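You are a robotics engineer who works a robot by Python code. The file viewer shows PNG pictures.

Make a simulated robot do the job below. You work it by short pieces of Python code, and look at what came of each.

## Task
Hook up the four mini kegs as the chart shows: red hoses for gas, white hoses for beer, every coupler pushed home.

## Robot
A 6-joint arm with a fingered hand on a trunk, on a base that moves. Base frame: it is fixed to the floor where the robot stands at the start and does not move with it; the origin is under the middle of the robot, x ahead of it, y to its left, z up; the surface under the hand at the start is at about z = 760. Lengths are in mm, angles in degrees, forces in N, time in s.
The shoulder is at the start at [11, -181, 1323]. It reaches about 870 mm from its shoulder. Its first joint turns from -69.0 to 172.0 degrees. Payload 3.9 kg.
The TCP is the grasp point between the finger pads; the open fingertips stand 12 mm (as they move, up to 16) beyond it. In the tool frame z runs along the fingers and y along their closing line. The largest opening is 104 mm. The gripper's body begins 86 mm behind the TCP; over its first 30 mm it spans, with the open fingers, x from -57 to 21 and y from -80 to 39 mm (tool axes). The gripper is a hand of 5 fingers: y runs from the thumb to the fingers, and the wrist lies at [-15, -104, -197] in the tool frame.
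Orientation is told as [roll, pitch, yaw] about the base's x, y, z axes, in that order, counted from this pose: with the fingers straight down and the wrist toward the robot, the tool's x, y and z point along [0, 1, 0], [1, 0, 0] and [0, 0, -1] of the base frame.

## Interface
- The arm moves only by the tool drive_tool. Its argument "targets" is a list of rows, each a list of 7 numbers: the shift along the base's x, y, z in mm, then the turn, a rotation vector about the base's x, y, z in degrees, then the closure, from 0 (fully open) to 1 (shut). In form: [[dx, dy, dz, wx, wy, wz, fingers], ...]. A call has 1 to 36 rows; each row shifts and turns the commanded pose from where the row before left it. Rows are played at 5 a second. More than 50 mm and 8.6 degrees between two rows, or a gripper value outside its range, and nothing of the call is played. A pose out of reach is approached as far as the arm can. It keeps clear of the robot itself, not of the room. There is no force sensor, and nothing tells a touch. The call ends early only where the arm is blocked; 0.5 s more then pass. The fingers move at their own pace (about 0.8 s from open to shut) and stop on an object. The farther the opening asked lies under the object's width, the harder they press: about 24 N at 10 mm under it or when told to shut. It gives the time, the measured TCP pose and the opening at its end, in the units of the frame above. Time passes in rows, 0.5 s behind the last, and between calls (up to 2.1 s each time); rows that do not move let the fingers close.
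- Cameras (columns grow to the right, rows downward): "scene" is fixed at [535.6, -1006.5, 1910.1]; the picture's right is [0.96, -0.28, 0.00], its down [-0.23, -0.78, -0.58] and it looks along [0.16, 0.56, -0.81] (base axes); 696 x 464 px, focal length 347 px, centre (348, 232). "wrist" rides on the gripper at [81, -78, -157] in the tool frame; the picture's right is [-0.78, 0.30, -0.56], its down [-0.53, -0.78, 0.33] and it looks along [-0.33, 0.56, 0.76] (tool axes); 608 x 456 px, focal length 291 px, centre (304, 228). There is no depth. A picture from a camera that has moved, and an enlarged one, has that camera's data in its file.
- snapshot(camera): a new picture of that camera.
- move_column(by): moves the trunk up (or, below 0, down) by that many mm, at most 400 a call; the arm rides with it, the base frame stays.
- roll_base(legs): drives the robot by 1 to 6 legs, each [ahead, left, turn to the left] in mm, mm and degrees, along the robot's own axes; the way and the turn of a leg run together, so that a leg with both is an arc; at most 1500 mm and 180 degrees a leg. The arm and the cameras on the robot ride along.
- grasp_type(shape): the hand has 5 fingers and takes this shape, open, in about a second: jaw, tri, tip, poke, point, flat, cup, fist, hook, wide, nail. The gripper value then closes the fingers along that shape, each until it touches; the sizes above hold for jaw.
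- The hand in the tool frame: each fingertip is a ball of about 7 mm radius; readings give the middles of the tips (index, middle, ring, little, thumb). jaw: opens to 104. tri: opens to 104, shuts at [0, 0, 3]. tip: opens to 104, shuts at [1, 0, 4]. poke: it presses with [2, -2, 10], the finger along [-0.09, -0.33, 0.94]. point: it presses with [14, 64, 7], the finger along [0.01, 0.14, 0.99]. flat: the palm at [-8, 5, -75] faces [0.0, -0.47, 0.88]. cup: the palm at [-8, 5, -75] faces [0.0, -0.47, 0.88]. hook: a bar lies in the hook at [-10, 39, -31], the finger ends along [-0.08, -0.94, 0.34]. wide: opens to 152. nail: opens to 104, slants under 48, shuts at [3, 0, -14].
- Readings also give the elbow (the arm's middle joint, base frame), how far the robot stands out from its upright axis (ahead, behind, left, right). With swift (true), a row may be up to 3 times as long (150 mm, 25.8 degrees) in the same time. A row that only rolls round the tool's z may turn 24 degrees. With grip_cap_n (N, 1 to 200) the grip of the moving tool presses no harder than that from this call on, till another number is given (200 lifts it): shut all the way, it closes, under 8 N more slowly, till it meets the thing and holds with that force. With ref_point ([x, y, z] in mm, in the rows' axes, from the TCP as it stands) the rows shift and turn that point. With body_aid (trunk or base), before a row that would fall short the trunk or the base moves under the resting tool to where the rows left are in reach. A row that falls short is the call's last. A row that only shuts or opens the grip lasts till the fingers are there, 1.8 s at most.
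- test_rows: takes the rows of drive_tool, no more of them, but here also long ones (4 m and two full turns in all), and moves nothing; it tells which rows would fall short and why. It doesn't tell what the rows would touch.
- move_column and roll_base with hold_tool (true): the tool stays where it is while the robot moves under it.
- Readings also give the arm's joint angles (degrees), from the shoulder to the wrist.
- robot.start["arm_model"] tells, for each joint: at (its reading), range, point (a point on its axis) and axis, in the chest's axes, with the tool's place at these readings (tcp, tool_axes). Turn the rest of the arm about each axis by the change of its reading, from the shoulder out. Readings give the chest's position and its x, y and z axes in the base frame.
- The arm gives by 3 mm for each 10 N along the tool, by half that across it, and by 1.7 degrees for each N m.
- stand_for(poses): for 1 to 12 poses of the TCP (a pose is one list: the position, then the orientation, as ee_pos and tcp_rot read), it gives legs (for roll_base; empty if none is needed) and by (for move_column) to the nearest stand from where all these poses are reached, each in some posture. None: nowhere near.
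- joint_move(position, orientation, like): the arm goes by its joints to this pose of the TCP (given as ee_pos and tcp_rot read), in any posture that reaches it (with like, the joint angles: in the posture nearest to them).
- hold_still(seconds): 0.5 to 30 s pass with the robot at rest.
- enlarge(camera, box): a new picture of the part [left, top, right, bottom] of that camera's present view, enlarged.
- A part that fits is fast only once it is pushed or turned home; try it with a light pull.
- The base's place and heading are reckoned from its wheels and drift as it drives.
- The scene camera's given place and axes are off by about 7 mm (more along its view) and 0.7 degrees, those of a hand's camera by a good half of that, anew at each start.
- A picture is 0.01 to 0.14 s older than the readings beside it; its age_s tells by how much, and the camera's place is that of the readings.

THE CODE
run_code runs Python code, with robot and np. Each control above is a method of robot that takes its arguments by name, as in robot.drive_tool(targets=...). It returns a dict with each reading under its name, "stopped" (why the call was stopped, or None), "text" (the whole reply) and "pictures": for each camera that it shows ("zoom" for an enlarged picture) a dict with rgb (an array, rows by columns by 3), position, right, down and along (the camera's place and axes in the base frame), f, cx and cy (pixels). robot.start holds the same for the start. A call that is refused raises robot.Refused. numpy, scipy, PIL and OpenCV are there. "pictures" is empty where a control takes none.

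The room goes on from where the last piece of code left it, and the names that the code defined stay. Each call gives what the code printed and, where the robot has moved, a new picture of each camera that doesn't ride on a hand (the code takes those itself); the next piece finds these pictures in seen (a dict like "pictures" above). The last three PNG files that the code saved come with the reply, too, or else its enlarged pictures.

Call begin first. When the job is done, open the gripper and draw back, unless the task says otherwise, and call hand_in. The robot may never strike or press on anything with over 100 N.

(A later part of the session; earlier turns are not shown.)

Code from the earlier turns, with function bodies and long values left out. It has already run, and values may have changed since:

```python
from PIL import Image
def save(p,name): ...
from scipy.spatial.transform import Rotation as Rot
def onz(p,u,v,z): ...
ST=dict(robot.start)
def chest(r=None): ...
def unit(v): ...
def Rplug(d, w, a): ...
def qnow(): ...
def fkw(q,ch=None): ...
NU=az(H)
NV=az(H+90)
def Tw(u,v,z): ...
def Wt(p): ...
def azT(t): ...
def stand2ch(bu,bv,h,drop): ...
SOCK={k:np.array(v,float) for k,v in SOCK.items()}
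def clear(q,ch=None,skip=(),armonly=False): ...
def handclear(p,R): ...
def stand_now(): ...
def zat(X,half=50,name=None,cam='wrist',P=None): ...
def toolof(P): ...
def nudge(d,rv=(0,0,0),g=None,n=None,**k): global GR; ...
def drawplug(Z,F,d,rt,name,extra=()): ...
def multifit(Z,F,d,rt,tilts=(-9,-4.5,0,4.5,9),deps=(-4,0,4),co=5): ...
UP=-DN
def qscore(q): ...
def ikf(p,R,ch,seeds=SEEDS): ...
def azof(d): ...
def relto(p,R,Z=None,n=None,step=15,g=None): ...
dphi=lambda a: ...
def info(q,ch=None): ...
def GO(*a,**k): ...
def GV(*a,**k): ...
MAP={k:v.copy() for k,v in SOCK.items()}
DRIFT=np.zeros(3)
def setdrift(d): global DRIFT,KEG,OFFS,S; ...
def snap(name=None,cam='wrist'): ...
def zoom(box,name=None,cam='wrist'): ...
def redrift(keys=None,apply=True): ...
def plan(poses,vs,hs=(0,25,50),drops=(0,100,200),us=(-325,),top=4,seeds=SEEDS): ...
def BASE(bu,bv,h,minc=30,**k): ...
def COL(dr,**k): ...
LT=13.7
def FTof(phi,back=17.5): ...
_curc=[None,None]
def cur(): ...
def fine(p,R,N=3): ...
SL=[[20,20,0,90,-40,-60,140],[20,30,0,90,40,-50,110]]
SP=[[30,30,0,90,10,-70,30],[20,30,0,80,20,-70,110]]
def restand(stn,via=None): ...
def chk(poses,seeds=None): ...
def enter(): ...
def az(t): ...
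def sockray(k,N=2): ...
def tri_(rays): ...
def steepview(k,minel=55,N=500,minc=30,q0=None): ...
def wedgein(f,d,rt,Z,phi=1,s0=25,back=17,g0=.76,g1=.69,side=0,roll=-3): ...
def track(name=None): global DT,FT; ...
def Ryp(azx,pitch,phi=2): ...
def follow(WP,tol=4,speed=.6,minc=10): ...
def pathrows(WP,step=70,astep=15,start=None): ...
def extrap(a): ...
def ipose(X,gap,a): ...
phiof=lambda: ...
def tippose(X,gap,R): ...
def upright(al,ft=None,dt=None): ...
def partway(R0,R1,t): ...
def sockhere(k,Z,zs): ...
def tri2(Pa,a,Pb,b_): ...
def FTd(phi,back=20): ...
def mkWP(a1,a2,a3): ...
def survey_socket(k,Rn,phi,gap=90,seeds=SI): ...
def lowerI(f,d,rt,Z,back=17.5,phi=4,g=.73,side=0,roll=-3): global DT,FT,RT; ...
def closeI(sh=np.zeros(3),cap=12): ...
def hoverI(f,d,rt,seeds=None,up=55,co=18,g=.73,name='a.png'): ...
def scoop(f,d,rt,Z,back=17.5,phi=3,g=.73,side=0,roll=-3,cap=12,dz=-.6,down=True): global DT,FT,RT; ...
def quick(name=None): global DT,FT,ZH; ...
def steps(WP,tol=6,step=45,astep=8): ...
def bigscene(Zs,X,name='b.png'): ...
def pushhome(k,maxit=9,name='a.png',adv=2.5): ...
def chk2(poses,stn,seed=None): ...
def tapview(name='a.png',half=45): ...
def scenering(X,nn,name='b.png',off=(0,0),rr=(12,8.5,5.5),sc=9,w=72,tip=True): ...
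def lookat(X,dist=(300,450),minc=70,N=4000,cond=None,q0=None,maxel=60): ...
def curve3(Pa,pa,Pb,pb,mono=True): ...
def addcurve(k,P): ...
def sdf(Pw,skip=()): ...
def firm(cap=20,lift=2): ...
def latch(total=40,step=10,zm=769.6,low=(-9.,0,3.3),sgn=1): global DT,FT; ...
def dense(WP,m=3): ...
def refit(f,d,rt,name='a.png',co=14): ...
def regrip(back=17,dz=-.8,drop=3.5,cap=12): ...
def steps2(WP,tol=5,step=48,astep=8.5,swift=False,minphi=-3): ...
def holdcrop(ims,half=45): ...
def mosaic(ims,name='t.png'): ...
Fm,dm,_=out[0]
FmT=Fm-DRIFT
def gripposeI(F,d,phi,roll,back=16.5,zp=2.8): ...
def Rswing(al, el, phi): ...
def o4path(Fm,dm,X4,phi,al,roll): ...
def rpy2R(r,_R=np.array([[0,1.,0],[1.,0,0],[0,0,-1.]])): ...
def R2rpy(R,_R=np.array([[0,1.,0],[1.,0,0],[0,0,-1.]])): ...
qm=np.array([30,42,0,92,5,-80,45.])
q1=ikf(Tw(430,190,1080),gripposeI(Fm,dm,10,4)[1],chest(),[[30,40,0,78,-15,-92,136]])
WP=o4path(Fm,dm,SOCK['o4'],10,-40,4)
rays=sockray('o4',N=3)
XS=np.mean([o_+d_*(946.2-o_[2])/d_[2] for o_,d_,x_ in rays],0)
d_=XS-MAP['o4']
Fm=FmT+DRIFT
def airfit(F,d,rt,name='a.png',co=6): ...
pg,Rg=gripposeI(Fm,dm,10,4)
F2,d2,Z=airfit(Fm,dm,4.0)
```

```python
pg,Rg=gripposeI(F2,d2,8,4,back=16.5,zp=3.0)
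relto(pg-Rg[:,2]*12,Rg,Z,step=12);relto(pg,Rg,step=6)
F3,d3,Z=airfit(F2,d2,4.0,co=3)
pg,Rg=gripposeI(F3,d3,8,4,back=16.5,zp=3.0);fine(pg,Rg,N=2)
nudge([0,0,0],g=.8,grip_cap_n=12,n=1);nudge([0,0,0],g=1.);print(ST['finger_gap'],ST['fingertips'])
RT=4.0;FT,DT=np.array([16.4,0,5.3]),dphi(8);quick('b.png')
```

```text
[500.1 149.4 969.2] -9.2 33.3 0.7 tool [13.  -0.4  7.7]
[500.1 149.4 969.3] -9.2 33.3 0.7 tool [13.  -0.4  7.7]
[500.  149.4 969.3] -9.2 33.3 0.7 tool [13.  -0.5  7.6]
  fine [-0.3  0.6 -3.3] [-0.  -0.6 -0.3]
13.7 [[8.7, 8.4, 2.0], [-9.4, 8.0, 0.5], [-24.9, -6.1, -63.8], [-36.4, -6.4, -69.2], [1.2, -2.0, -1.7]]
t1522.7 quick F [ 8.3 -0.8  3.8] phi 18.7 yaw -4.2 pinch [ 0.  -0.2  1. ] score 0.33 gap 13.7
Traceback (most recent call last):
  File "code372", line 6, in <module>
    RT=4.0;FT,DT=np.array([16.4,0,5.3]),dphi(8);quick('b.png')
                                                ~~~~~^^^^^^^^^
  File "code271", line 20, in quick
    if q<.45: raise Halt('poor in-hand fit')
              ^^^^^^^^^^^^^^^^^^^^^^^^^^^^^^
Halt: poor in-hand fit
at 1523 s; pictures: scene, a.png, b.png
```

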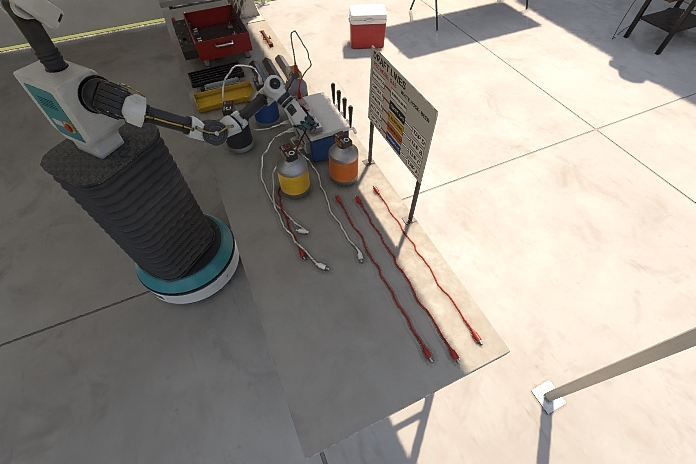

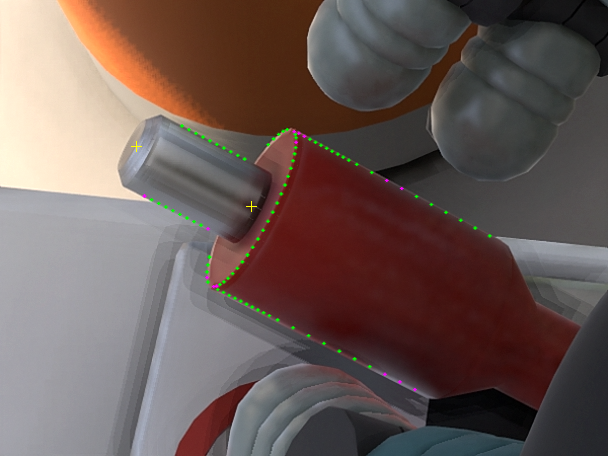

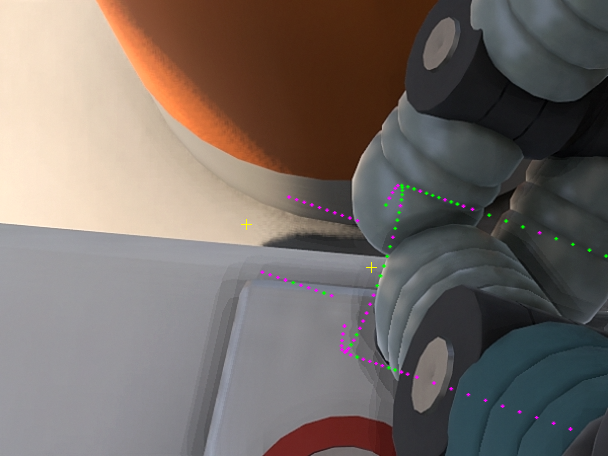

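```python
save(snap(),'w.png');Zs=zoom([250,100,350,200],'s.png','scene');print(ST['finger_gap'])
```

```text
13.7
at 1523 s; pictures: w.png, s.png
```

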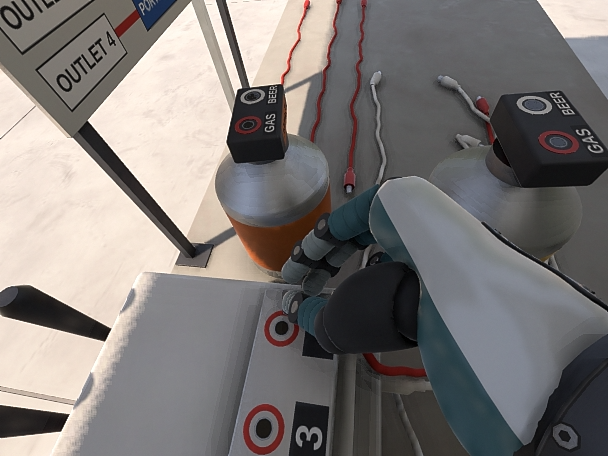

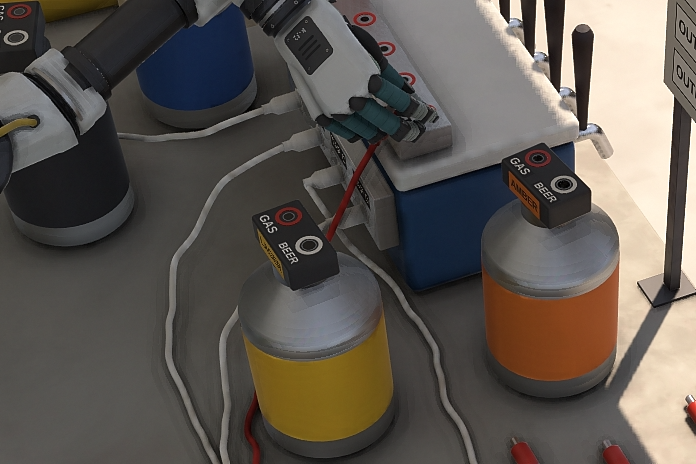

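```python
Zs=zoom([296,112,326,142],'s.png','scene');Z=zoom([270,220,450,400],'w.png')
im=np.asarray(Z['rgb']).astype(float);Image.fromarray(np.clip(im*2.5,0,255).astype(np.uint8)).save('w.png')
```

```text
at 1523 s; pictures: s.png, w.png
```

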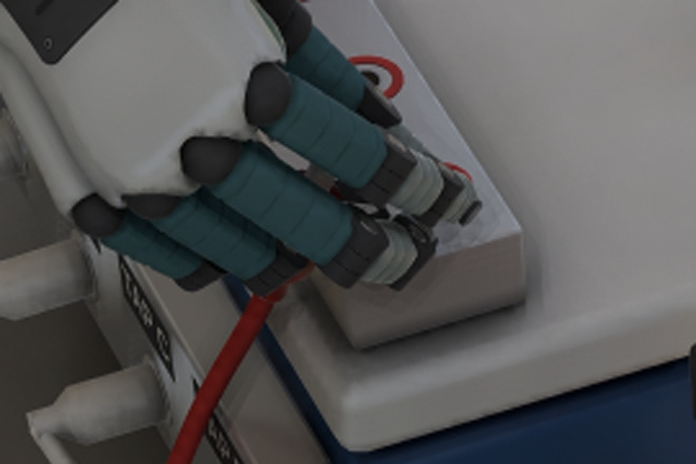

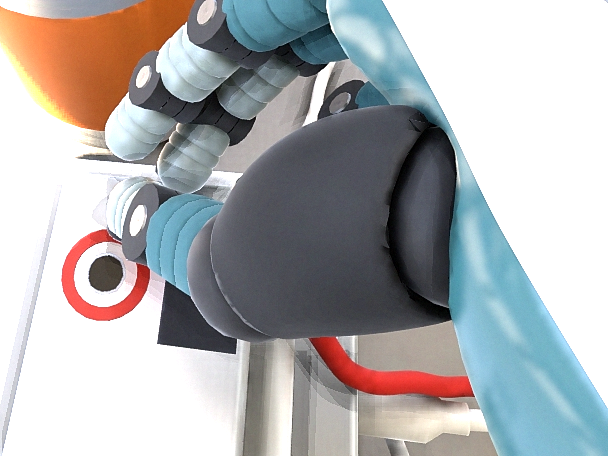

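```python
nudge([0,0,0],g=.73);nudge([0,0,20],n=3);nudge([0,0,35]-NU*25,n=3)
W=snap();save(W,'w.png');Zs=zoom([296,112,326,142],'s.png','scene')
```

```text
at 1526 s; pictures: scene, w.png, s.png
```

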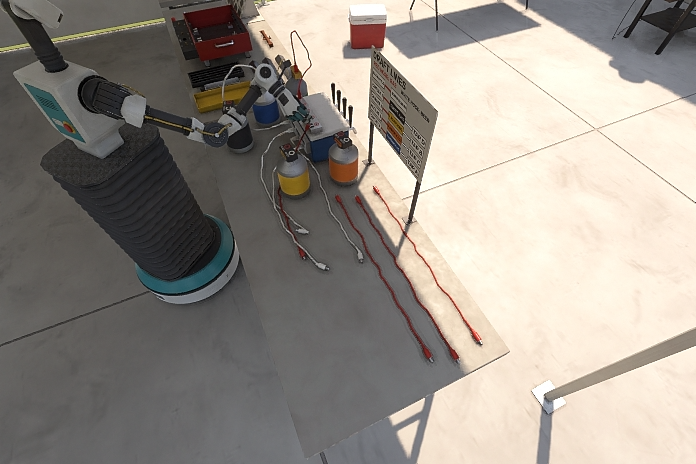

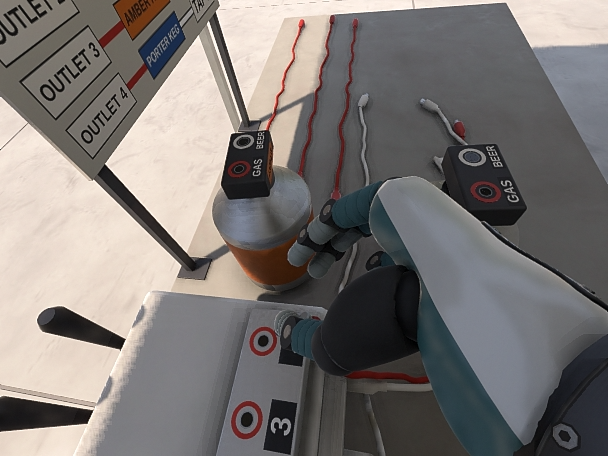

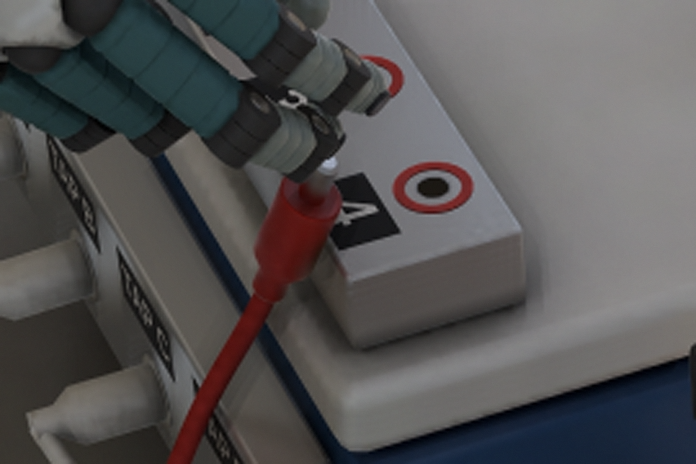

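```python
nudge(-NU*50+NV*8+[0,0,-15],n=3)
Zs=zoom([296,112,326,142],'s.png','scene');Z=zat(Tw(462,155,955),50,'w.png')
```

```text
at 1527 s; pictures: scene, s.png, w.png
```

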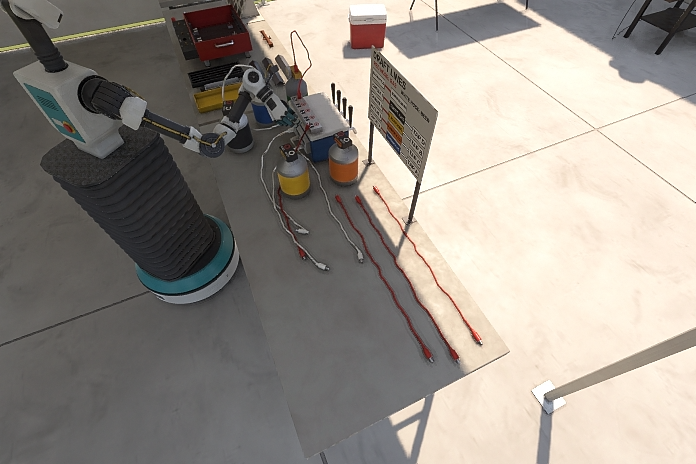

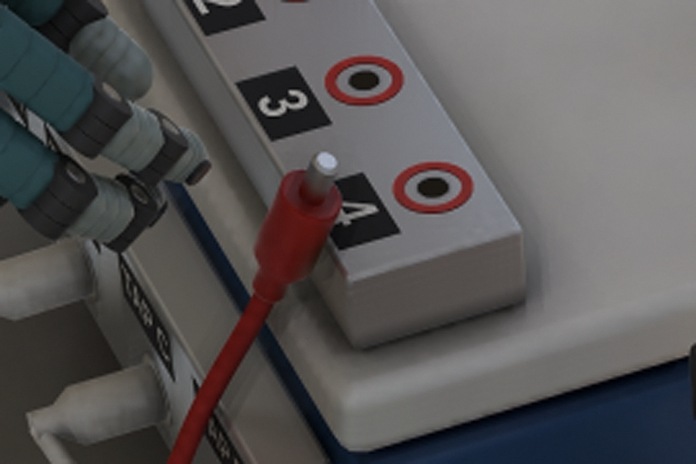

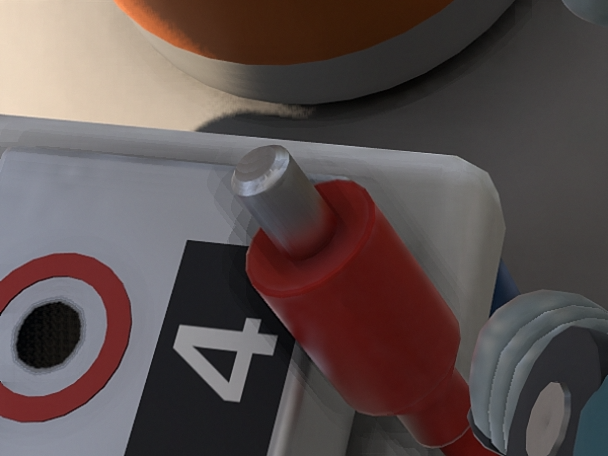

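```python
A_,e1=tri2(Z,(259,163),Zs,(324,161));B_,e2=tri2(Z,(441,425),Zs,(266,297))
print(Wt(A_),e1,Wt(B_),e2,np.linalg.norm(A_-B_));d=unit(A_-B_);print(azof(d),np.degrees(np.arcsin(d[2])))
F2,d2,Z=airfit(A_-d*LT,d,4.0,co=3)
for phi in (2,):
  for roll in (0,-15,-30,-45):
    pg,Rg=gripposeI(F2,d2,phi,roll,back=16,zp=3.8);print(roll,Wt(Rg[:,2]+NU*300.7).round(2),end='');chk([(pg,Rg)])
```

```text
[459.8 155.9 977. ] 0.4470445799595932 [443.3 171.6 925.2] 1.6695405782105817 56.58557130823132
-43.6 66.2877743251329
[456.1 159.8 963.6] -41.0 67.0 0.79 tool [ 9.1 -2.9 60.3]
[456.1 159.8 963.5] -41.0 67.0 0.79 tool [ 9.1 -2.9 60.3]
[456.1 159.8 963.6] -41.0 67.0 0.79 tool [ 9.1 -2.9 60.3]
0 [ 0.7 -0.6 -0.4]   None
-15 [ 0.5 -0.8 -0.3]   None
-30 [ 0.3 -0.9 -0.3]   None
-45 [ 0.  -1.  -0.2]   None
at 1527 s; pictures: a.png
```

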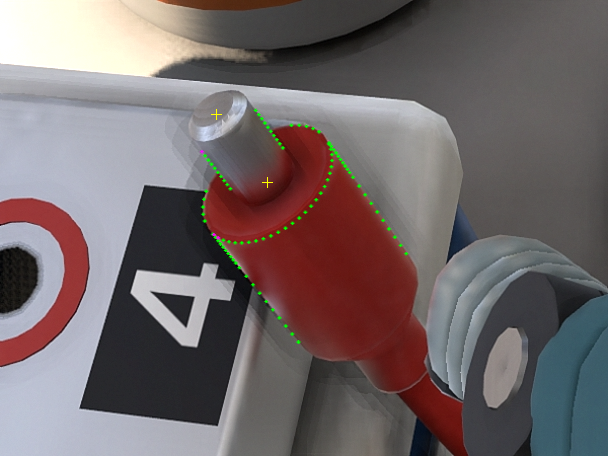

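```python
for roll in (25,40,55):
    pg,Rg=gripposeI(F2,d2,3,roll,back=15,zp=3.8);print(roll,'z',Wt(Rg[:,2]+NU*300.7).round(2),'tips',[Wt(pg+Rg@t_).round().tolist() for t_ in ([8,20,4],[-9,20,4],[1,-21,3.5])],handclear(pg,Rg)[:2])
    q_=ikf(pg,Rg,chest(),[qnow()]+SL);print('   here',None if q_ is None else (np.round(q_),round(qscore(q_)),clear(q_,armonly=True)))
    plan([(pg-Rg[:,2]*40,Rg),(pg,Rg)],range(250,601,50),hs=(10,20,30,40),drops=(60,130,200),us=(-335,),seeds=SL,top=2)
print(Wt(onz(Z,243,440,946)),Wt(onz(Z,275,345,946)))
```

```text
25 z [ 0.9 -0.2 -0.3] tips [[448.0, 143.0, 954.0], [444.0, 147.0, 938.0], [458.0, 183.0, 954.0]] [(28, 'man', 8), (29, 'box', 10)]
   here (array([ 28.,  27.,   0.,  65., -45., -85., 172.]), -4, (31, 'kegs', 13))
   (4.0, 9, (16, 'kegs', 12), (-335, 350, 40, 200), [[28, 36, 94, -36, -103, 157], [32, 36, 84, -36, -97, 159]])
   (2.6, 3, (22, 'kegs', 13), (-335, 400, 40, 200), [[18, 49, 98, -23, -105, 165], [24, 46, 87, -25, -97, 164]])
40 z [ 1.   0.  -0.2] tips [[453.0, 142.0, 952.0], [449.0, 147.0, 936.0], [453.0, 184.0, 956.0]] [(29, 'box', 10), (37, 'man', 9)]
   here None
   (10.7, 12, (26, 'kegs', 15), (-335, 250, 40, 200), [[28, 27, 99, -40, -94, 154], [33, 27, 90, -39, -88, 156]])
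   (10.7, 16, (26, 'kegs', 15), (-335, 350, 30, 200), [[29, 27, 99, -35, -86, 150], [34, 26, 89, -36, -80, 152]])
55 z [ 0.9  0.3 -0.2] tips [[458.0, 143.0, 951.0], [453.0, 148.0, 935.0], [448.0, 183.0, 957.0]] [(22, 'box', 9), (31, 'man', 9)]
   here None
   (25.3, 28, (48, 'kegs', 12), (-335, 500, 10, 200), [[34, 26, 91, -11, -56, 134], [41, 22, 81, -15, -51, 133]])
   (23.8, 24, (50, 'kegs', 12), (-335, 500, 10, 130), [[29, 22, 79, -19, -44, 140], [36, 19, 67, -23, -38, 141]])
[456.3 187.4 946. ] [455.5 175.3 946. ]
at 1527 s; pictures: none, as the robot has not moved
```

```python
FmT=F2-DRIFT;dm=d2.copy()
def o4path2(Fm,dm,X4,phi,al,roll):
    pg,Rg=gripposeI(Fm,dm,phi,roll,back=15,zp=3.8);Rf=Rswing(al,-90,phi);o=Wt(X4)-[493,166,0];T_=lambda u,v,z:Tw(u+o[0],v+o[1],z)
    return [(pg-Rg[:,2]*35,Rg),(pg,Rg),(T_(450,160,1050),partway(Rg,Rswing(al,50,phi),.2)),(T_(455,160,1150),partway(Rg,Rswing(al,50,phi),.6)),(T_(465,165,1150),Rswing(al+8,10,phi)),(T_(478,170,1095),Rswing(al,-45,phi)),(X4+UP*70-Rf@FTof(phi,17),Rf),(X4+UP*7-Rf@FTof(phi,17),Rf)]
def searchpath():
  for al in (-30,-45):
    for roll in (38,50):
        WP=o4path2(FmT+DRIFT,dm,SOCK['o4'],3,al,roll);hc=min(handclear(*w_)[0] for w_ in WP)
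        o=plan(WP,range(250,551,50),hs=(15,25,35),drops=(130,180,230),us=(-335,),seeds=SL,top=0)
        print(al,roll,hc,o[0] if o else None)
searchpath()
```

```text
-30 38 (8, 'man', 15) (11.3, 12, (27, 'kegs', 15), (-335, 250, 35, 180), [[33, 15, 89, -49, -86, 153], [37, 17, 81, -49, -82, 156], [48, 16, 78, -59, -85, 143], [57, 16, 67, -80, -81, 132], [39, 30, 77, -94, -50, 106], [31, 35, 84, -69, -30, 41], [33, 31, 93, -16, -42, -47], [28, 30, 87, -25, -33, -37]])
-30 50 (8, 'man', 15) (12.9, 13, (39, 'table', 18), (-335, 250, 35, 180), [[25, 23, 99, -37, -79, 154], [30, 22, 90, -38, -74, 155], [42, 19, 87, -49, -81, 141], [55, 17, 73, -75, -78, 130], [39, 30, 77, -94, -50, 106], [31, 35, 84, -69, -30, 41], [33, 31, 93, -16, -42, -47], [28, 30, 87, -25, -33, -37]])
-45 38 (7, 'man', 5) (11.3, 12, (27, 'kegs', 15), (-335, 250, 35, 180), [[33, 15, 89, -49, -86, 153], [37, 17, 81, -49, -82, 156], [50, 15, 75, -61, -88, 144], [63, 14, 56, -85, -88, 135], [47, 24, 67, -103, -61, 101], [39, 26, 78, -79, -41, 35], [41, 22, 83, -38, -48, -38], [35, 22, 77, -47, -42, -26]])
-45 50 (7, 'man', 5) (12.9, 13, (39, 'table', 18), (-335, 250, 35, 180), [[25, 23, 99, -37, -79, 154], [30, 22, 90, -38, -74, 155], [44, 18, 84, -52, -83, 141], [61, 15, 62, -81, -85, 133], [47, 24, 66, -103, -61, 101], [39, 26, 78, -79, -41, 35], [41, 22, 83, -38, -48, -38], [35, 22, 77, -47, -42, -26]])
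at 1527 s; pictures: none, as the robot has not moved
```

```python
nudge(-NU*40+[0,0,70],n=3)
restand((-335,255,35,180));print(stand_now())
ob=redrift(['o3','o2','o1','o4']);Fm=FmT+DRIFT
pg,Rg=gripposeI(Fm,dm,3,42,back=15,zp=3.8)
WP=[(pg-Rg[:,2]*70+[0,0,40],Rg),(pg-Rg[:,2]*40,Rg)];chk(WP,seeds=SL)
```

```text
at new stand None
Traceback (most recent call last):
  File "code380", line 2, in <module>
    restand((-335,255,35,180));print(stand_now())
    ~~~~~~~^^^^^^^^^^^^^^^^^^^
  File "code126", line 4, in restand
    if q is None or qscore(q)<0 or clear(q,ch)[0]<25: raise Halt('hold pose not good at new stand')
                                                      ^^^^^^^^^^^^^^^^^^^^^^^^^^^^^^^^^^^^^^^^^^^^^
Halt: hold pose not good at new stand
at 1528 s; pictures: scene
```

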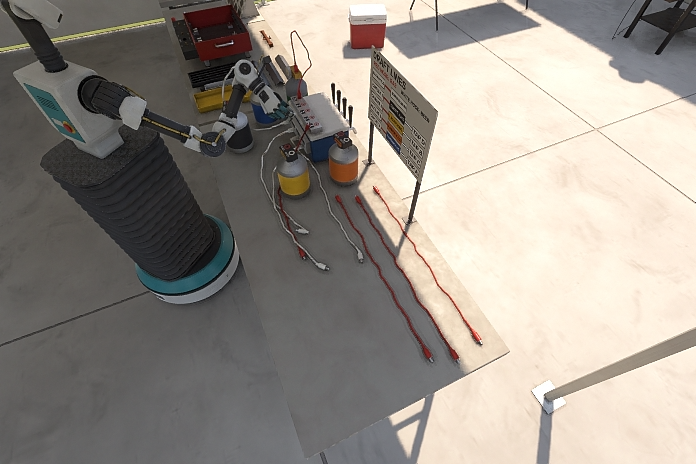

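```python
Fm=FmT+DRIFT;pg,Rg=gripposeI(Fm,dm,3,55,back=15,zp=3.8)
ph=Tw(420,165,1070);chk2([(ph,Rg)],stand_now(),seed=SL[0]);chk2([(ph,Rg)],(-335,255,35,100),seed=SL[0]);chk2([(ph,Rg)],(-335,255,35,180),seed=SL[0])
q1=ikf(ph,Rg,chest(),[qnow()]+SL);GV(ph,Rg,q1=q1)
restand((-335,255,35,180));print(stand_now())
ob=redrift(['o3','o2','o1','o4']);Fm=FmT+DRIFT
pg,Rg=gripposeI(Fm,dm,3,44,back=15,zp=3.8)
WP=[(pg-Rg[:,2]*55+[0,0,40],Rg),(pg-Rg[:,2]*40,Rg),(pg,Rg)];chk(WP,seeds=SL);save(snap(),'w.png')
```

```text
[ 420.  165. 1070.] None
   [ 420.  165. 1070.] (array([ 25.,  24.,   0.,  98., -32., -76., 151.]), 17, (95, 'kegs', 15), [(77, 'kegl', 6)])
   [ 420.  165. 1070.] (array([ 36.,  28.,   0., 106., -27., -88., 142.]), 25, (74, 'table', 18), [(77, 'kegl', 6)])
bad target posture None
Traceback (most recent call last):
  File "code381", line 3, in <module>
    q1=ikf(ph,Rg,chest(),[qnow()]+SL);GV(ph,Rg,q1=q1)
                                      ~~^^^^^^^^^^^^^
  File "code66", line 25, in GV
    def GV(*a,**k): must(govia(*a,**k))
                    ~~~~^^^^^^^^^^^^^^^
  File "code66", line 22, in must
    if not ok: raise Halt('move not made')
               ^^^^^^^^^^^^^^^^^^^^^^^^^^^
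Halt: move not made
at 1528 s; pictures: none, as the robot has not moved
```

```python
print(np.round(qnow()),clear(qnow()),Wt(cur()[0]))
qh=np.array([35,35,0,100,-25,-85,135.]);print(info(qh),clear(qh,stand2ch(-335,255,35,100)));GV(*fkw(qh),q1=qh)
BASE(-335,255,35,minc=35)
q1=ikf(ph,Rg,chest(),[qnow()]+SL);print(info(q1));GV(ph,Rg,q1=q1)
COL(180,hold_tool=True);print(stand_now())
ob=redrift(['o3','o2','o1','o4']);Fm=FmT+DRIFT
pg,Rg=gripposeI(Fm,dm,3,44,back=15,zp=3.8)
WP=[(pg-Rg[:,2]*55+[0,0,40],Rg),(pg-Rg[:,2]*40,Rg),(pg,Rg)];chk(WP,seeds=SL);save(snap(),'w.png')
```

```text
[  29.   39.    0.   96.  -17. -115.  128.] (97, 'kegl', 16) [ 387.9  159.8 1043.3]
q[35, 35, 0, 100, -25, -85, 135] T[444, 257, 1186] det -0.80 d[38, -5, 92] z[93, 29, -22] cl(106, 'kegs', 26) (147, 'kegl', 26)
t 1529.7 pos [699.1, 358.9, 1184.6] rot [77.0, 8.9, -66.7] gap 27.1 q [35.1, 34.6, 0.0, 100.7, -25.5, -85.5, 134.5] base [-76.9, 326.5, 48.5] stop None
stand (-338, 252, 35.5, 97.0) None
q[25, 24, 0, 96, -33, -75, 151] T[420, 165, 1070] det -0.97 d[38, -23, 90] z[95, 26, -18] cl(77, 'kegl', 6)
t 1533.0 pos [690.5, 266.1, 1068.5] rot [79.0, 18.6, -70.0] gap 27.1 q [26.0, 22.7, 0.0, 96.6, -33.5, -75.8, 150.0] base [-73.1, 244.5, 43.6] stop None
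stand (-338, 252, 35.5, 180.0) None
(-338, 252, 35.5, 180.0)
   o2 [-2.4 16.3  0. ] size-based [ 0.  18.  -3.1] 1.0
drift [-2.4 16.3  0. ]
   (array([ 32.,  20.,   0., 102., -42., -89., 146.]), 22, (34, 'kegs', 15), [(49, 'kegl', 14), (90, 'kegs', 0)])
   (array([ 29.,  19.,   0.,  96., -43., -84., 152.]), 16, (34, 'kegs', 15), [(45, 'kegl', 16), (65, 'box', 9)])
   (array([ 34.,  20.,   0.,  85., -43., -78., 155.]), 13, (44, 'kegs', 13), [(27, 'box', 9), (35, 'man', 9)])
at 1535 s; pictures: scene, w.png
```

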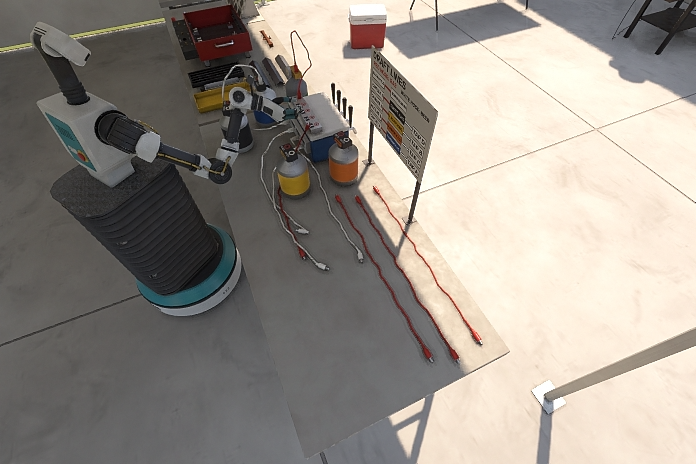

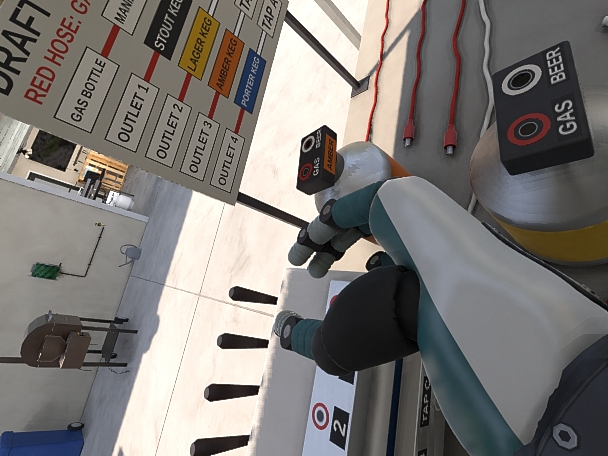

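```python
GO(*WP[0],g=.75);GO(*WP[1])
rays=sockray('o4',N=2);print([Wt(o_+d_*(946.2-o_[2])/d_[2]) for o_,d_,x_ in rays],[Wt(r_[2]) for r_ in rays],Wt(SOCK['o4']))
F2,d2,Z=airfit(Fm,dm,4.0,co=5);print(Wt(Fm));save(snap(),'w.png')
```

```text
t 1536.0 pos [660.4, 256.4, 1002.3] rot [76.1, 15.8, -81.3] gap 25.2 q [31.8, 18.3, 0.0, 101.9, -43.5, -89.5, 145.4] base [-73.1, 244.5, 43.6] stop None
t 1536.9 pos [679.5, 258.0, 960.0] rot [76.1, 15.8, -81.3] gap 25.2 q [29.5, 18.7, 0.0, 95.4, -43.6, -83.7, 152.1] base [-73.1, 244.5, 43.6] stop None
[array([496.7, 170.7, 946.2]), array([496.3, 171.4, 946.2])] [array([497.2, 170.7, 945.9]), array([496.9, 171.4, 945.8])] [492.2 171.9 945.9]
[457.8 159.1 964.3] -39.1 63.3 0.72 tool [15.4  1.  45.9]
[457.7 159.1 964.3] -39.1 63.3 0.72 tool [15.4  1.  45.9]
[457.8 159.1 964.3] -39.1 63.3 0.72 tool [15.4  1.  45.9]
[452.9 160.1 963.6]
at 1538 s; pictures: scene, a.png, w.png
```

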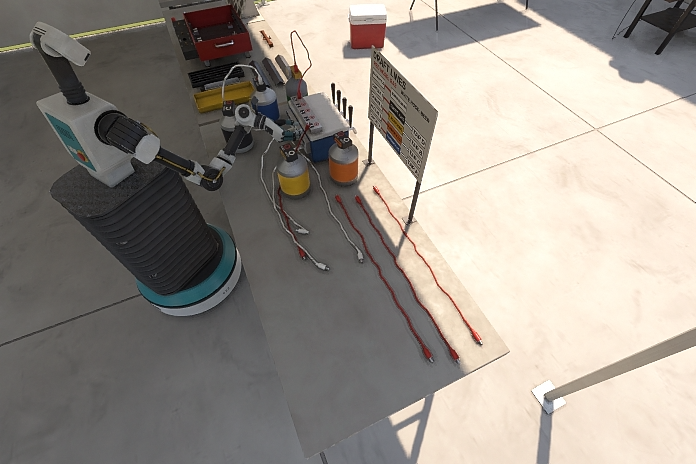

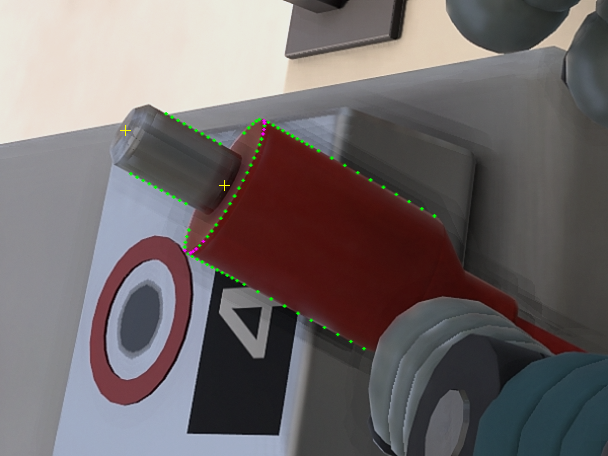

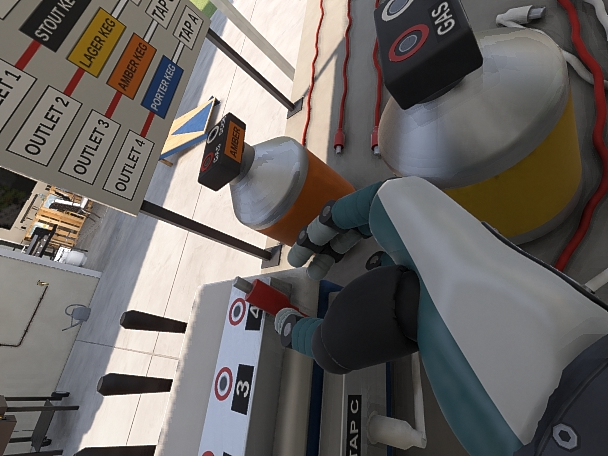

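```python
XS4=Tw(496.7,171.0,946.1);d_=XS4-MAP['o4'];d_[2]=0;setdrift(d_)
dA=unit(d2+dm);FA=F2-[0,0,.3]
pg,Rg=gripposeI(FA,dA,2,42,back=15,zp=4.2)
relto(pg-Rg[:,2]*14,Rg,Z,step=12,g=.76);relto(pg-Rg[:,2]*3,Rg,step=5)
F3,d3,Z=airfit(FA,dA,4.0,co=2);p,R=toolof(Z);print('expected tool',R.T@(FA-p),R.T@dA,ST['fingertips'])
Zs=zoom([296,115,322,141],'s.png','scene')
```

```text
[457.6 158.1 963.9] -41.9 65.9 0.76 tool [15.   0.6  8.6]
[457.5 158.2 964. ] -41.8 66.0 0.76 tool [15.1  0.6  8.5]
[457.6 158.2 963.9] -42.2 66.3 0.75 tool [15.   0.6  8.6]
expected tool [14.9 -0.4  8.8] [1. 0. 0.] [[9.1, 19.4, 4.0], [-8.7, 20.4, 4.2], [-24.6, -7.0, -55.6], [-36.6, -7.8, -61.2], [0.2, -21.6, 3.5]]
at 1540 s; pictures: scene, a.png, s.png
```

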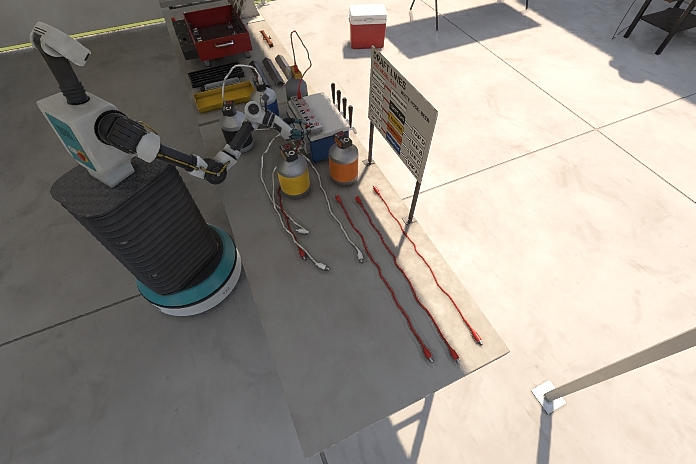

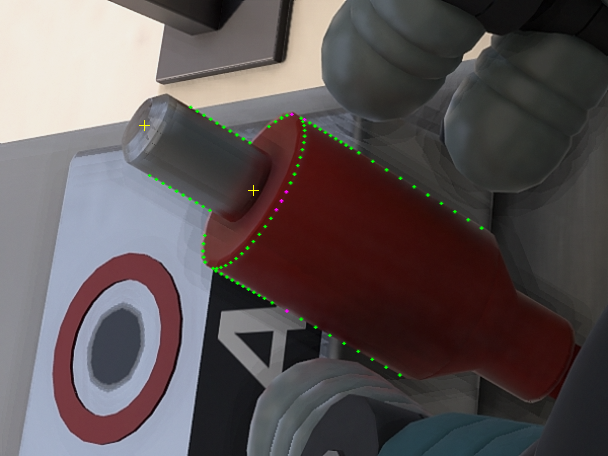

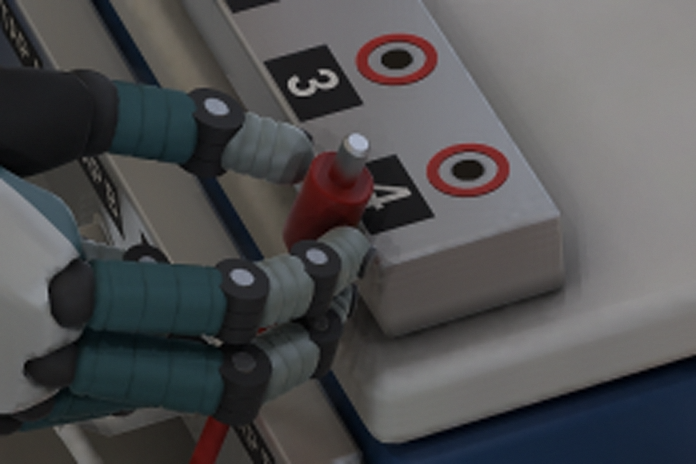

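```python
pg,Rg=gripposeI((F3+FA)/2,unit(d3+dA),2,42,back=15.5,zp=3.8);fine(pg,Rg,N=2)
p,R=toolof(snap());print(R.T@((F3+FA)/2-p))
nudge([0,0,0],g=.79,grip_cap_n=12,n=1);nudge([0,0,0],g=1.);print(ST['finger_gap'],ST['fingertips'])
RT=4.0;FT,DT=np.array([15.5,0,4.5]),dphi(2);quick('b.png')
```

```text
fine [ 4.2  0.7 -0.9] [ 0.  -0.5 -0.8]
[15.3 -0.   3.7]
12.8 [[8.0, 13.1, 4.4], [-8.7, 13.0, 4.2], [-24.0, -7.2, -60.5], [-35.4, -7.2, -66.1], [0.0, -14.4, 2.7]]
t1543.1 quick F [14.4 -0.3  3.2] phi 5.5 yaw 0.3 pinch [ 0.  -0.4  1.8] score 0.65 gap 12.8
at 1543 s; pictures: scene, b.png
```

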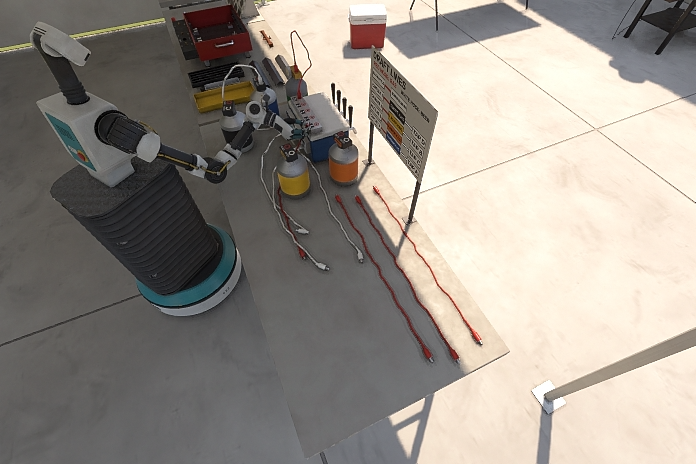

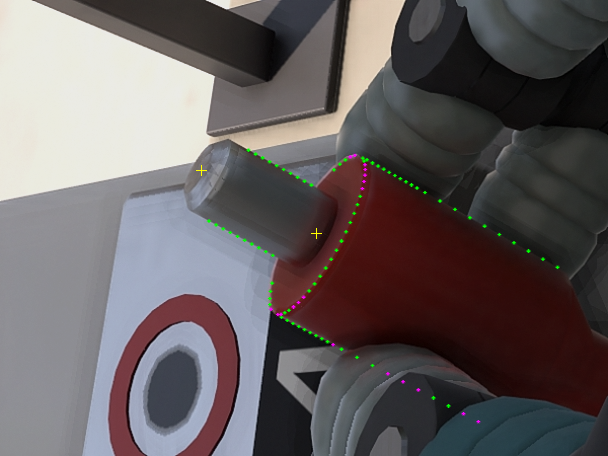

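```python
p,R=cur();nudge(-R[:,2]*4+[0,0,6],n=2);quick('b.png')
Ra_=Rplug(azT(15)*np.cos(np.radians(62))+UP*np.sin(np.radians(62)),azT(-5),3)
Rb_=Rplug(azT(30)*np.cos(np.radians(62))+UP*np.sin(np.radians(62)),azT(-25),3)
WP=[(Tw(450,165,1010),partway(R,Ra_,.7)),(Tw(455,168,1080),Ra_),(Tw(460,170,1160),Rb_)]
chk(WP,seeds=SL)
ok=steps2(WP,step=25,astep=6,minphi=-5);Zs=zoom([220,80,380,290],'s.png','scene')
```

```text
t1544.1 quick F [14.3 -0.3  3.1] phi 4.4 yaw 0.7 pinch [ 0.  -0.4  2. ] score 0.68 gap 12.6
   (array([ 44.,  17.,   0.,  79., -54., -84., 135.]), 21, (48, 'kegs', 13), [(69, 'man', 10), (70, 'box', 11)])
   (array([ 53.,  16.,   0.,  76., -60., -86., 123.]), 20, (50, 'kegs', 12), [(115, 'kegl', 6), (120, 'man', 11)])
   (array([ 67.,  14.,   0.,  52., -86., -88., 132.]), 17, (39, 'kegs', 9), [(146, 'hw1', 0), (148, 'plpB', 0)])
t1545.3 quick F [14.4 -0.2  3.4] phi 3.4 yaw -0.1 pinch [ 0.  -0.2  2.6] score 0.69 gap 12.6
t1546.2 quick F [14.3 -0.2  3.6] phi 3.6 yaw -0.4 pinch [ 0.  -0.1  2.7] score 0.72 gap 12.6
t1547.5 quick F [13.8 -0.2  3.5] phi 1.7 yaw -1.2 pinch [0.  0.1 3.1] score 0.7 gap 12.5
at 1548 s; pictures: scene, b.png, t.png, s.png
```

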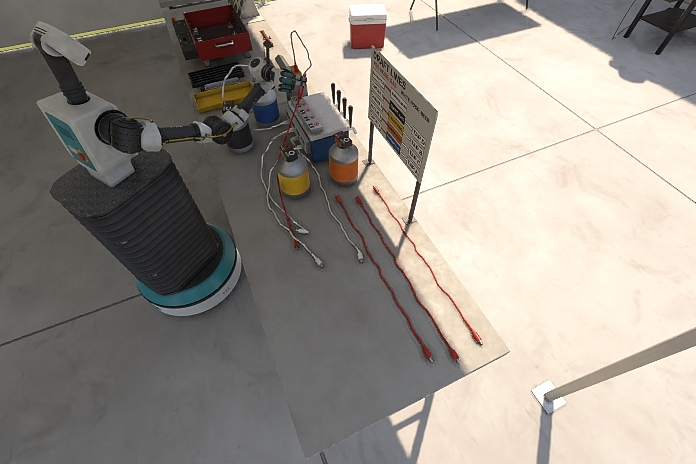

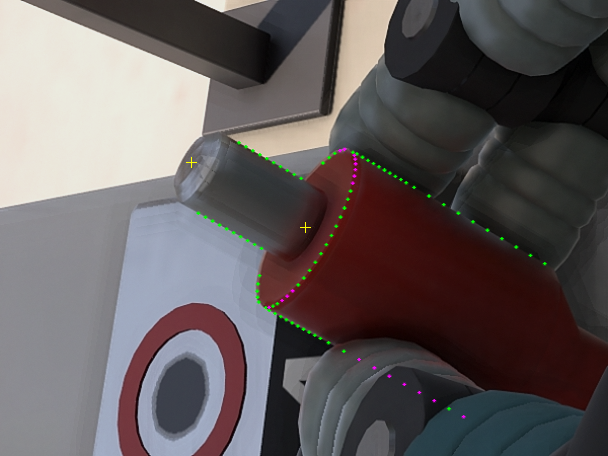

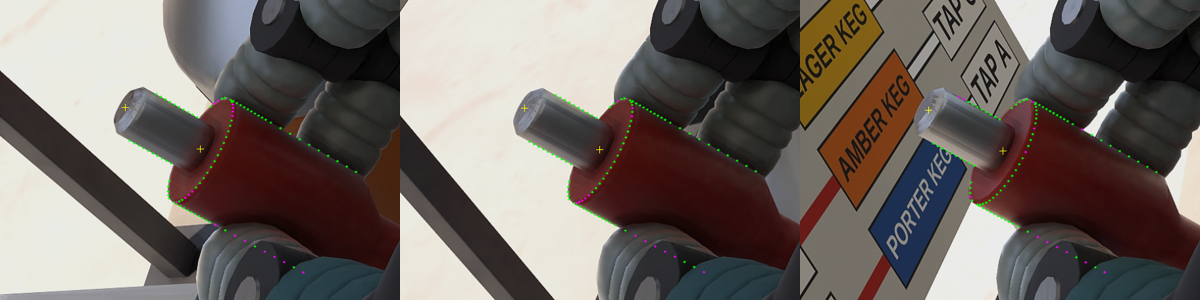

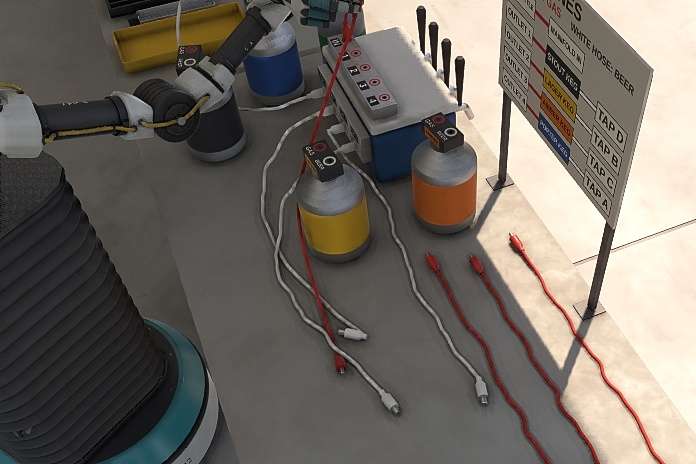

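```python
Rc_=Rplug(azT(45)*np.cos(np.radians(48))+UP*np.sin(np.radians(48)),azT(-25),3)
WP=[(Tw(468,225,1185),partway(Rb_,Rc_,.6)),(Tw(470,285,1205),Rc_)]
chk(WP,seeds=SL)
Zs=zat(Tw(240,-300,770),40,'s.png',cam='scene')
```

```text
(array([ 72.,  10.,   0.,  42., -96., -86., 130.]), 11, (17, 'kegs', 9), [(104, 'hw1', 0), (113, 'plpB', 0)])
   (array([  80.,    6.,    0.,   27., -104.,  -87.,  132.]), 2, (23, 'kegs', 9), [(65, 'hw1', 0), (88, 'plpB', 0)])
at 1548 s; pictures: s.png
```

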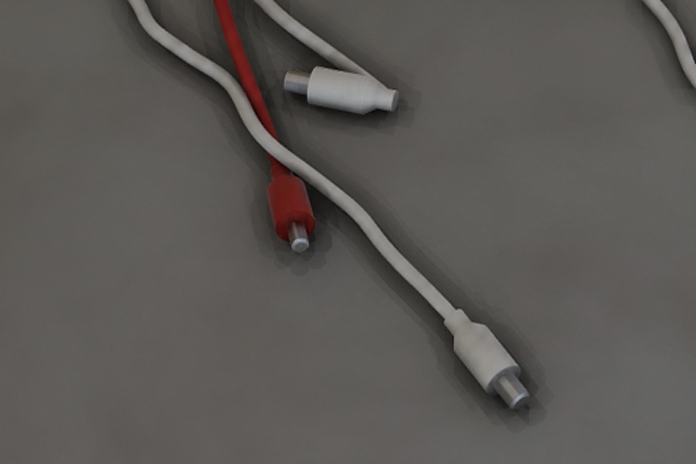

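```python
sn=stand_now()
def finalpath(al,X4,phi=3):
    Rf=Rswing(al,-90,phi);o=Wt(X4)-[493,166,0];T_=lambda u,v,z:Tw(u+o[0],v+o[1],z)
    return [(T_(455,165,1150),Rswing(al+8,30,phi)),(T_(465,165,1120),Rswing(al+4,-10,phi)),(T_(478,168,1075),Rswing(al,-50,phi)),(X4+UP*55-Rf@FTof(phi,14),Rf),(X4+UP*7-Rf@FTof(phi,14),Rf)]
for dr in (60,110):
    print(dr)
    chk2([cur(),(Tw(475,200,1220),Rb_),(Tw(480,230,1265),Rb_)]+finalpath(-40,XS4),(sn[0],sn[1],sn[2],dr),seed=qnow())
```

```text
60
   [ 460.  170. 1160.] (array([ 56.,  13.,   0.,  37., -87., -88., 152.]), 12, (79, 'kegs', 11), [(146, 'hw1', 0)])
   [ 475.  200. 1220.] (array([ 68.,  11.,   0.,  26., -90., -89., 151.]), 1, (113, 'kegs', 9), [(154, 'hw1', 0)])
   [ 480.  230. 1265.] (array([ 80.,   8.,   0.,  10., -93., -91., 155.]), -15, (125, 'hw1', 15), [(169, 'hw1', 0)])
   [ 459.  170. 1150.] (array([  44.,   19.,    0.,   42., -111.,  -77.,  140.]), 17, (97, 'box', 15), [(106, 'kegs', 0)])
   [ 469.  170. 1120.] (array([  33.,   25.,    0.,   53., -115.,  -58.,  109.]), 28, (92, 'kegl', 15), [(101, 'man', 12)])
   [ 482.  173. 1075.] (array([  28.,   27.,    0.,   60., -103.,  -37.,   67.]), 25, (81, 'kegl', 15), [(89, 'box', 12)])
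   [ 494.  173. 1015.] (array([ 29.,  23.,   0.,  61., -63., -28.,  -4.]), 16, (103, 'kegs', 15), [(52, 'man', 5)])
   [494. 173. 967.] (array([ 28.,  23.,   0.,  52., -81., -25.,  16.]), 13, (80, 'kegl', 15), [(5, 'man', 15)])
110
   [ 460.  170. 1160.] (array([ 59.,  14.,   0.,  45., -87., -88., 143.]), 16, (62, 'kegs', 11), [(146, 'hw1', 0)])
   [ 475.  200. 1220.] (array([ 71.,  11.,   0.,  33., -90., -89., 143.]), 8, (85, 'kegs', 9), [(154, 'hw1', 0)])
   [ 480.  230. 1265.] (array([ 82.,   9.,   0.,  18., -93., -90., 146.]), -7, (124, 'hw1', 15), [(169, 'hw1', 0)])
   [ 459.  170. 1150.] (array([  44.,   20.,    0.,   52., -107.,  -73.,  131.]), 26, (90, 'box', 15), [(106, 'kegs', 0)])
   [ 469.  170. 1120.] (array([  34.,   26.,    0.,   62., -108.,  -54.,  100.]), 35, (88, 'kegl', 12), [(101, 'man', 12)])
   [ 482.  173. 1075.] (array([ 29.,  28.,   0.,  69., -91., -36.,  53.]), 24, (83, 'kegl', 13), [(89, 'box', 12)])
   [ 494.  173. 1015.] (array([ 31.,  24.,   0.,  72., -48., -34., -21.]), 22, (96, 'kegs', 15), [(52, 'man', 5)])
   [494. 173. 967.] (array([ 29.,  23.,   0.,  64., -61., -29.,  -6.]), 17, (87, 'plC', 15), [(5, 'man', 15)])
at 1548 s; pictures: none, as the robot has not moved
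```

```python
COL(110,hold_tool=True)
Rc_=Rplug(azT(50)*np.cos(np.radians(50))+UP*np.sin(np.radians(50)),azT(-12),3)
WP=[(Tw(445,225,1205),partway(Rb_,Rc_,.6)),(Tw(430,285,1250),Rc_)]
chk(WP,seeds=SL)
qq=ikf(*WP[-1],chest(),[qnow()])
if qq is not None and qscore(qq)>3 and clear(qq)[0]>25: ok=steps2(WP,step=20,astep=6,minphi=-5)
Zs=zoom([220,60,380,290],'s.png','scene')
```

```text
stand (-338, 252, 35.5, 110.0) None
   (array([ 59.,   9.,   0.,  53., -92., -83., 129.]), 9, (51, 'kegs', 9), [(133, 'hw1', 0), (153, 'plpB', 0)])
   (array([ 62.,   3.,   0.,  55., -96., -79., 120.]), 1, (49, 'kegs', 9), [(133, 'hw1', 0), (172, 'plpB', 0)])
at 1549 s; pictures: scene, s.png
```

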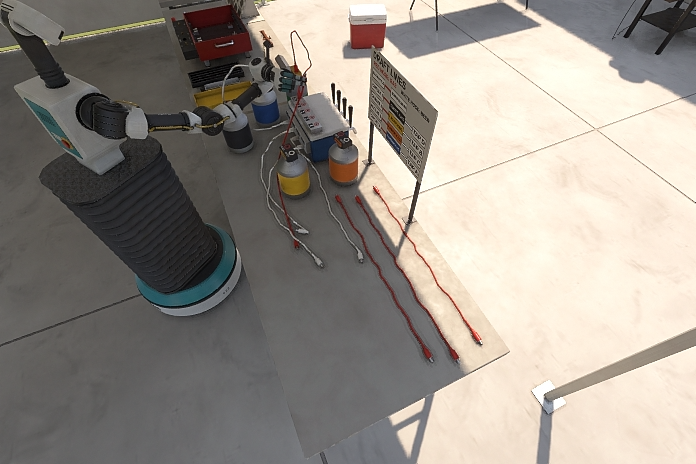

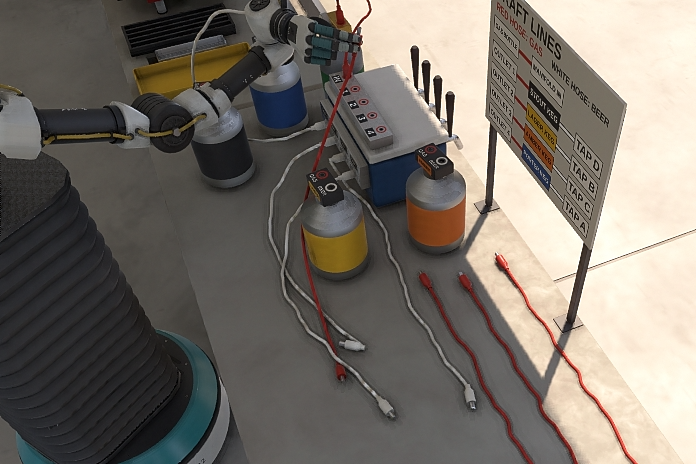

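```python
best=None
for a_ in (-10,5,20):
  for pa in (40,60):
    for pos in ((440,270,1255),(455,250,1255),(430,240,1280)):
        Rc_=Rplug(azT(pa)*np.cos(np.radians(55))+UP*np.sin(np.radians(55)),azT(a_),3);qq=ikf(Tw(*pos),Rc_,chest(),[qnow()])
        if qq is not None:
            print(a_,pa,pos,np.round(qq),round(qscore(qq)),clear(qq))
            if best is None or qscore(qq)>best[0]: best=(qscore(qq),Tw(*pos),Rc_)
```

```text
-10 40 (440, 270, 1255) [ 66.   4.   0.  53. -88. -82. 121.] 2 (71, 'kegs', 26)
-10 40 (455, 250, 1255) [ 67.   7.   0.  52. -86. -81. 121.] 6 (77, 'kegs', 26)
-10 40 (430, 240, 1280) [ 65.   7.   0.  61. -85. -82. 114.] 5 (83, 'kegs', 26)
-10 60 (440, 270, 1255) [ 59.   7.   0.  60. -93. -73. 125.] 5 (50, 'kegs', 26)
-10 60 (455, 250, 1255) [ 59.   9.   0.  59. -91. -71. 126.] 9 (60, 'kegs', 26)
-10 60 (430, 240, 1280) [ 58.   9.   0.  68. -89. -72. 118.] 9 (66, 'kegs', 26)
5 40 (440, 270, 1255) [ 63.   5.   0.  68. -71. -79. 107.] 3 (80, 'kegs', 26)
5 40 (455, 250, 1255) [ 64.   8.   0.  67. -68. -77. 107.] 7 (87, 'kegs', 26)
5 40 (430, 240, 1280) [ 64.   8.   0.  74. -67. -80. 101.] 7 (96, 'kegs', 25)
5 60 (440, 270, 1255) [ 56.   7.   0.  73. -76. -68. 111.] 6 (60, 'kegs', 26)
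5 60 (455, 250, 1255) [ 56.  10.   0.  72. -74. -67. 111.] 11 (71, 'kegs', 26)
5 60 (430, 240, 1280) [ 56.  10.   0.  79. -71. -69. 104.] 10 (79, 'kegs', 26)
20 40 (440, 270, 1255) [ 63.   8.   0.  80. -50. -81.  94.] 8 (101, 'kegs', 25)
20 40 (455, 250, 1255) [ 63.  11.   0.  78. -46. -80.  95.] 13 (111, 'kegs', 25)
20 40 (430, 240, 1280) [ 64.  11.   0.  84. -46. -84.  90.] 12 (115, 'kegs', 35)
20 60 (440, 270, 1255) [ 56.   9.   0.  83. -55. -69.  95.] 9 (81, 'kegs', 26)
20 60 (455, 250, 1255) [ 56.  12.   0.  82. -52. -68.  96.] 14 (93, 'kegs', 26)
20 60 (430, 240, 1280) [ 57.  12.   0.  89. -50. -72.  90.] 14 (104, 'kegs', 26)
at 1549 s; pictures: none, as the robot has not moved
```

```python
Rc_=Rplug(azT(50)*np.cos(np.radians(55))+UP*np.sin(np.radians(55)),azT(3),3)
WP=[(Tw(458,215,1210),partway(Rb_,Rc_,.6)),(Tw(455,258,1258),Rc_)];chk(WP,seeds=SL)
ok=steps2(WP,step=20,astep=6,minphi=-5);Zs=zoom([220,50,380,290],'s.png','scene')
```

```text
(array([ 57.,  11.,   0.,  61., -81., -78., 124.]), 12, (64, 'kegs', 9), [(172, 'hw1', 0), (190, 'kegs', 0)])
   (array([ 61.,   8.,   0.,  66., -75., -73., 111.]), 7, (73, 'kegs', 9), [(204, 'hw1', 0), (234, 'kegs', 0)])
t1550.5 quick F [14.4 -0.3  3.4] phi 3.3 yaw -0.2 pinch [ 0.  -0.2  2.6] score 0.61 gap 12.5
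t1551.7 quick F [14.3 -0.1  3.6] phi 3.1 yaw 0.3 pinch [ 0.  -0.2  2.8] score 0.71 gap 12.5
at 1552 s; pictures: scene, t.png, s.png
```

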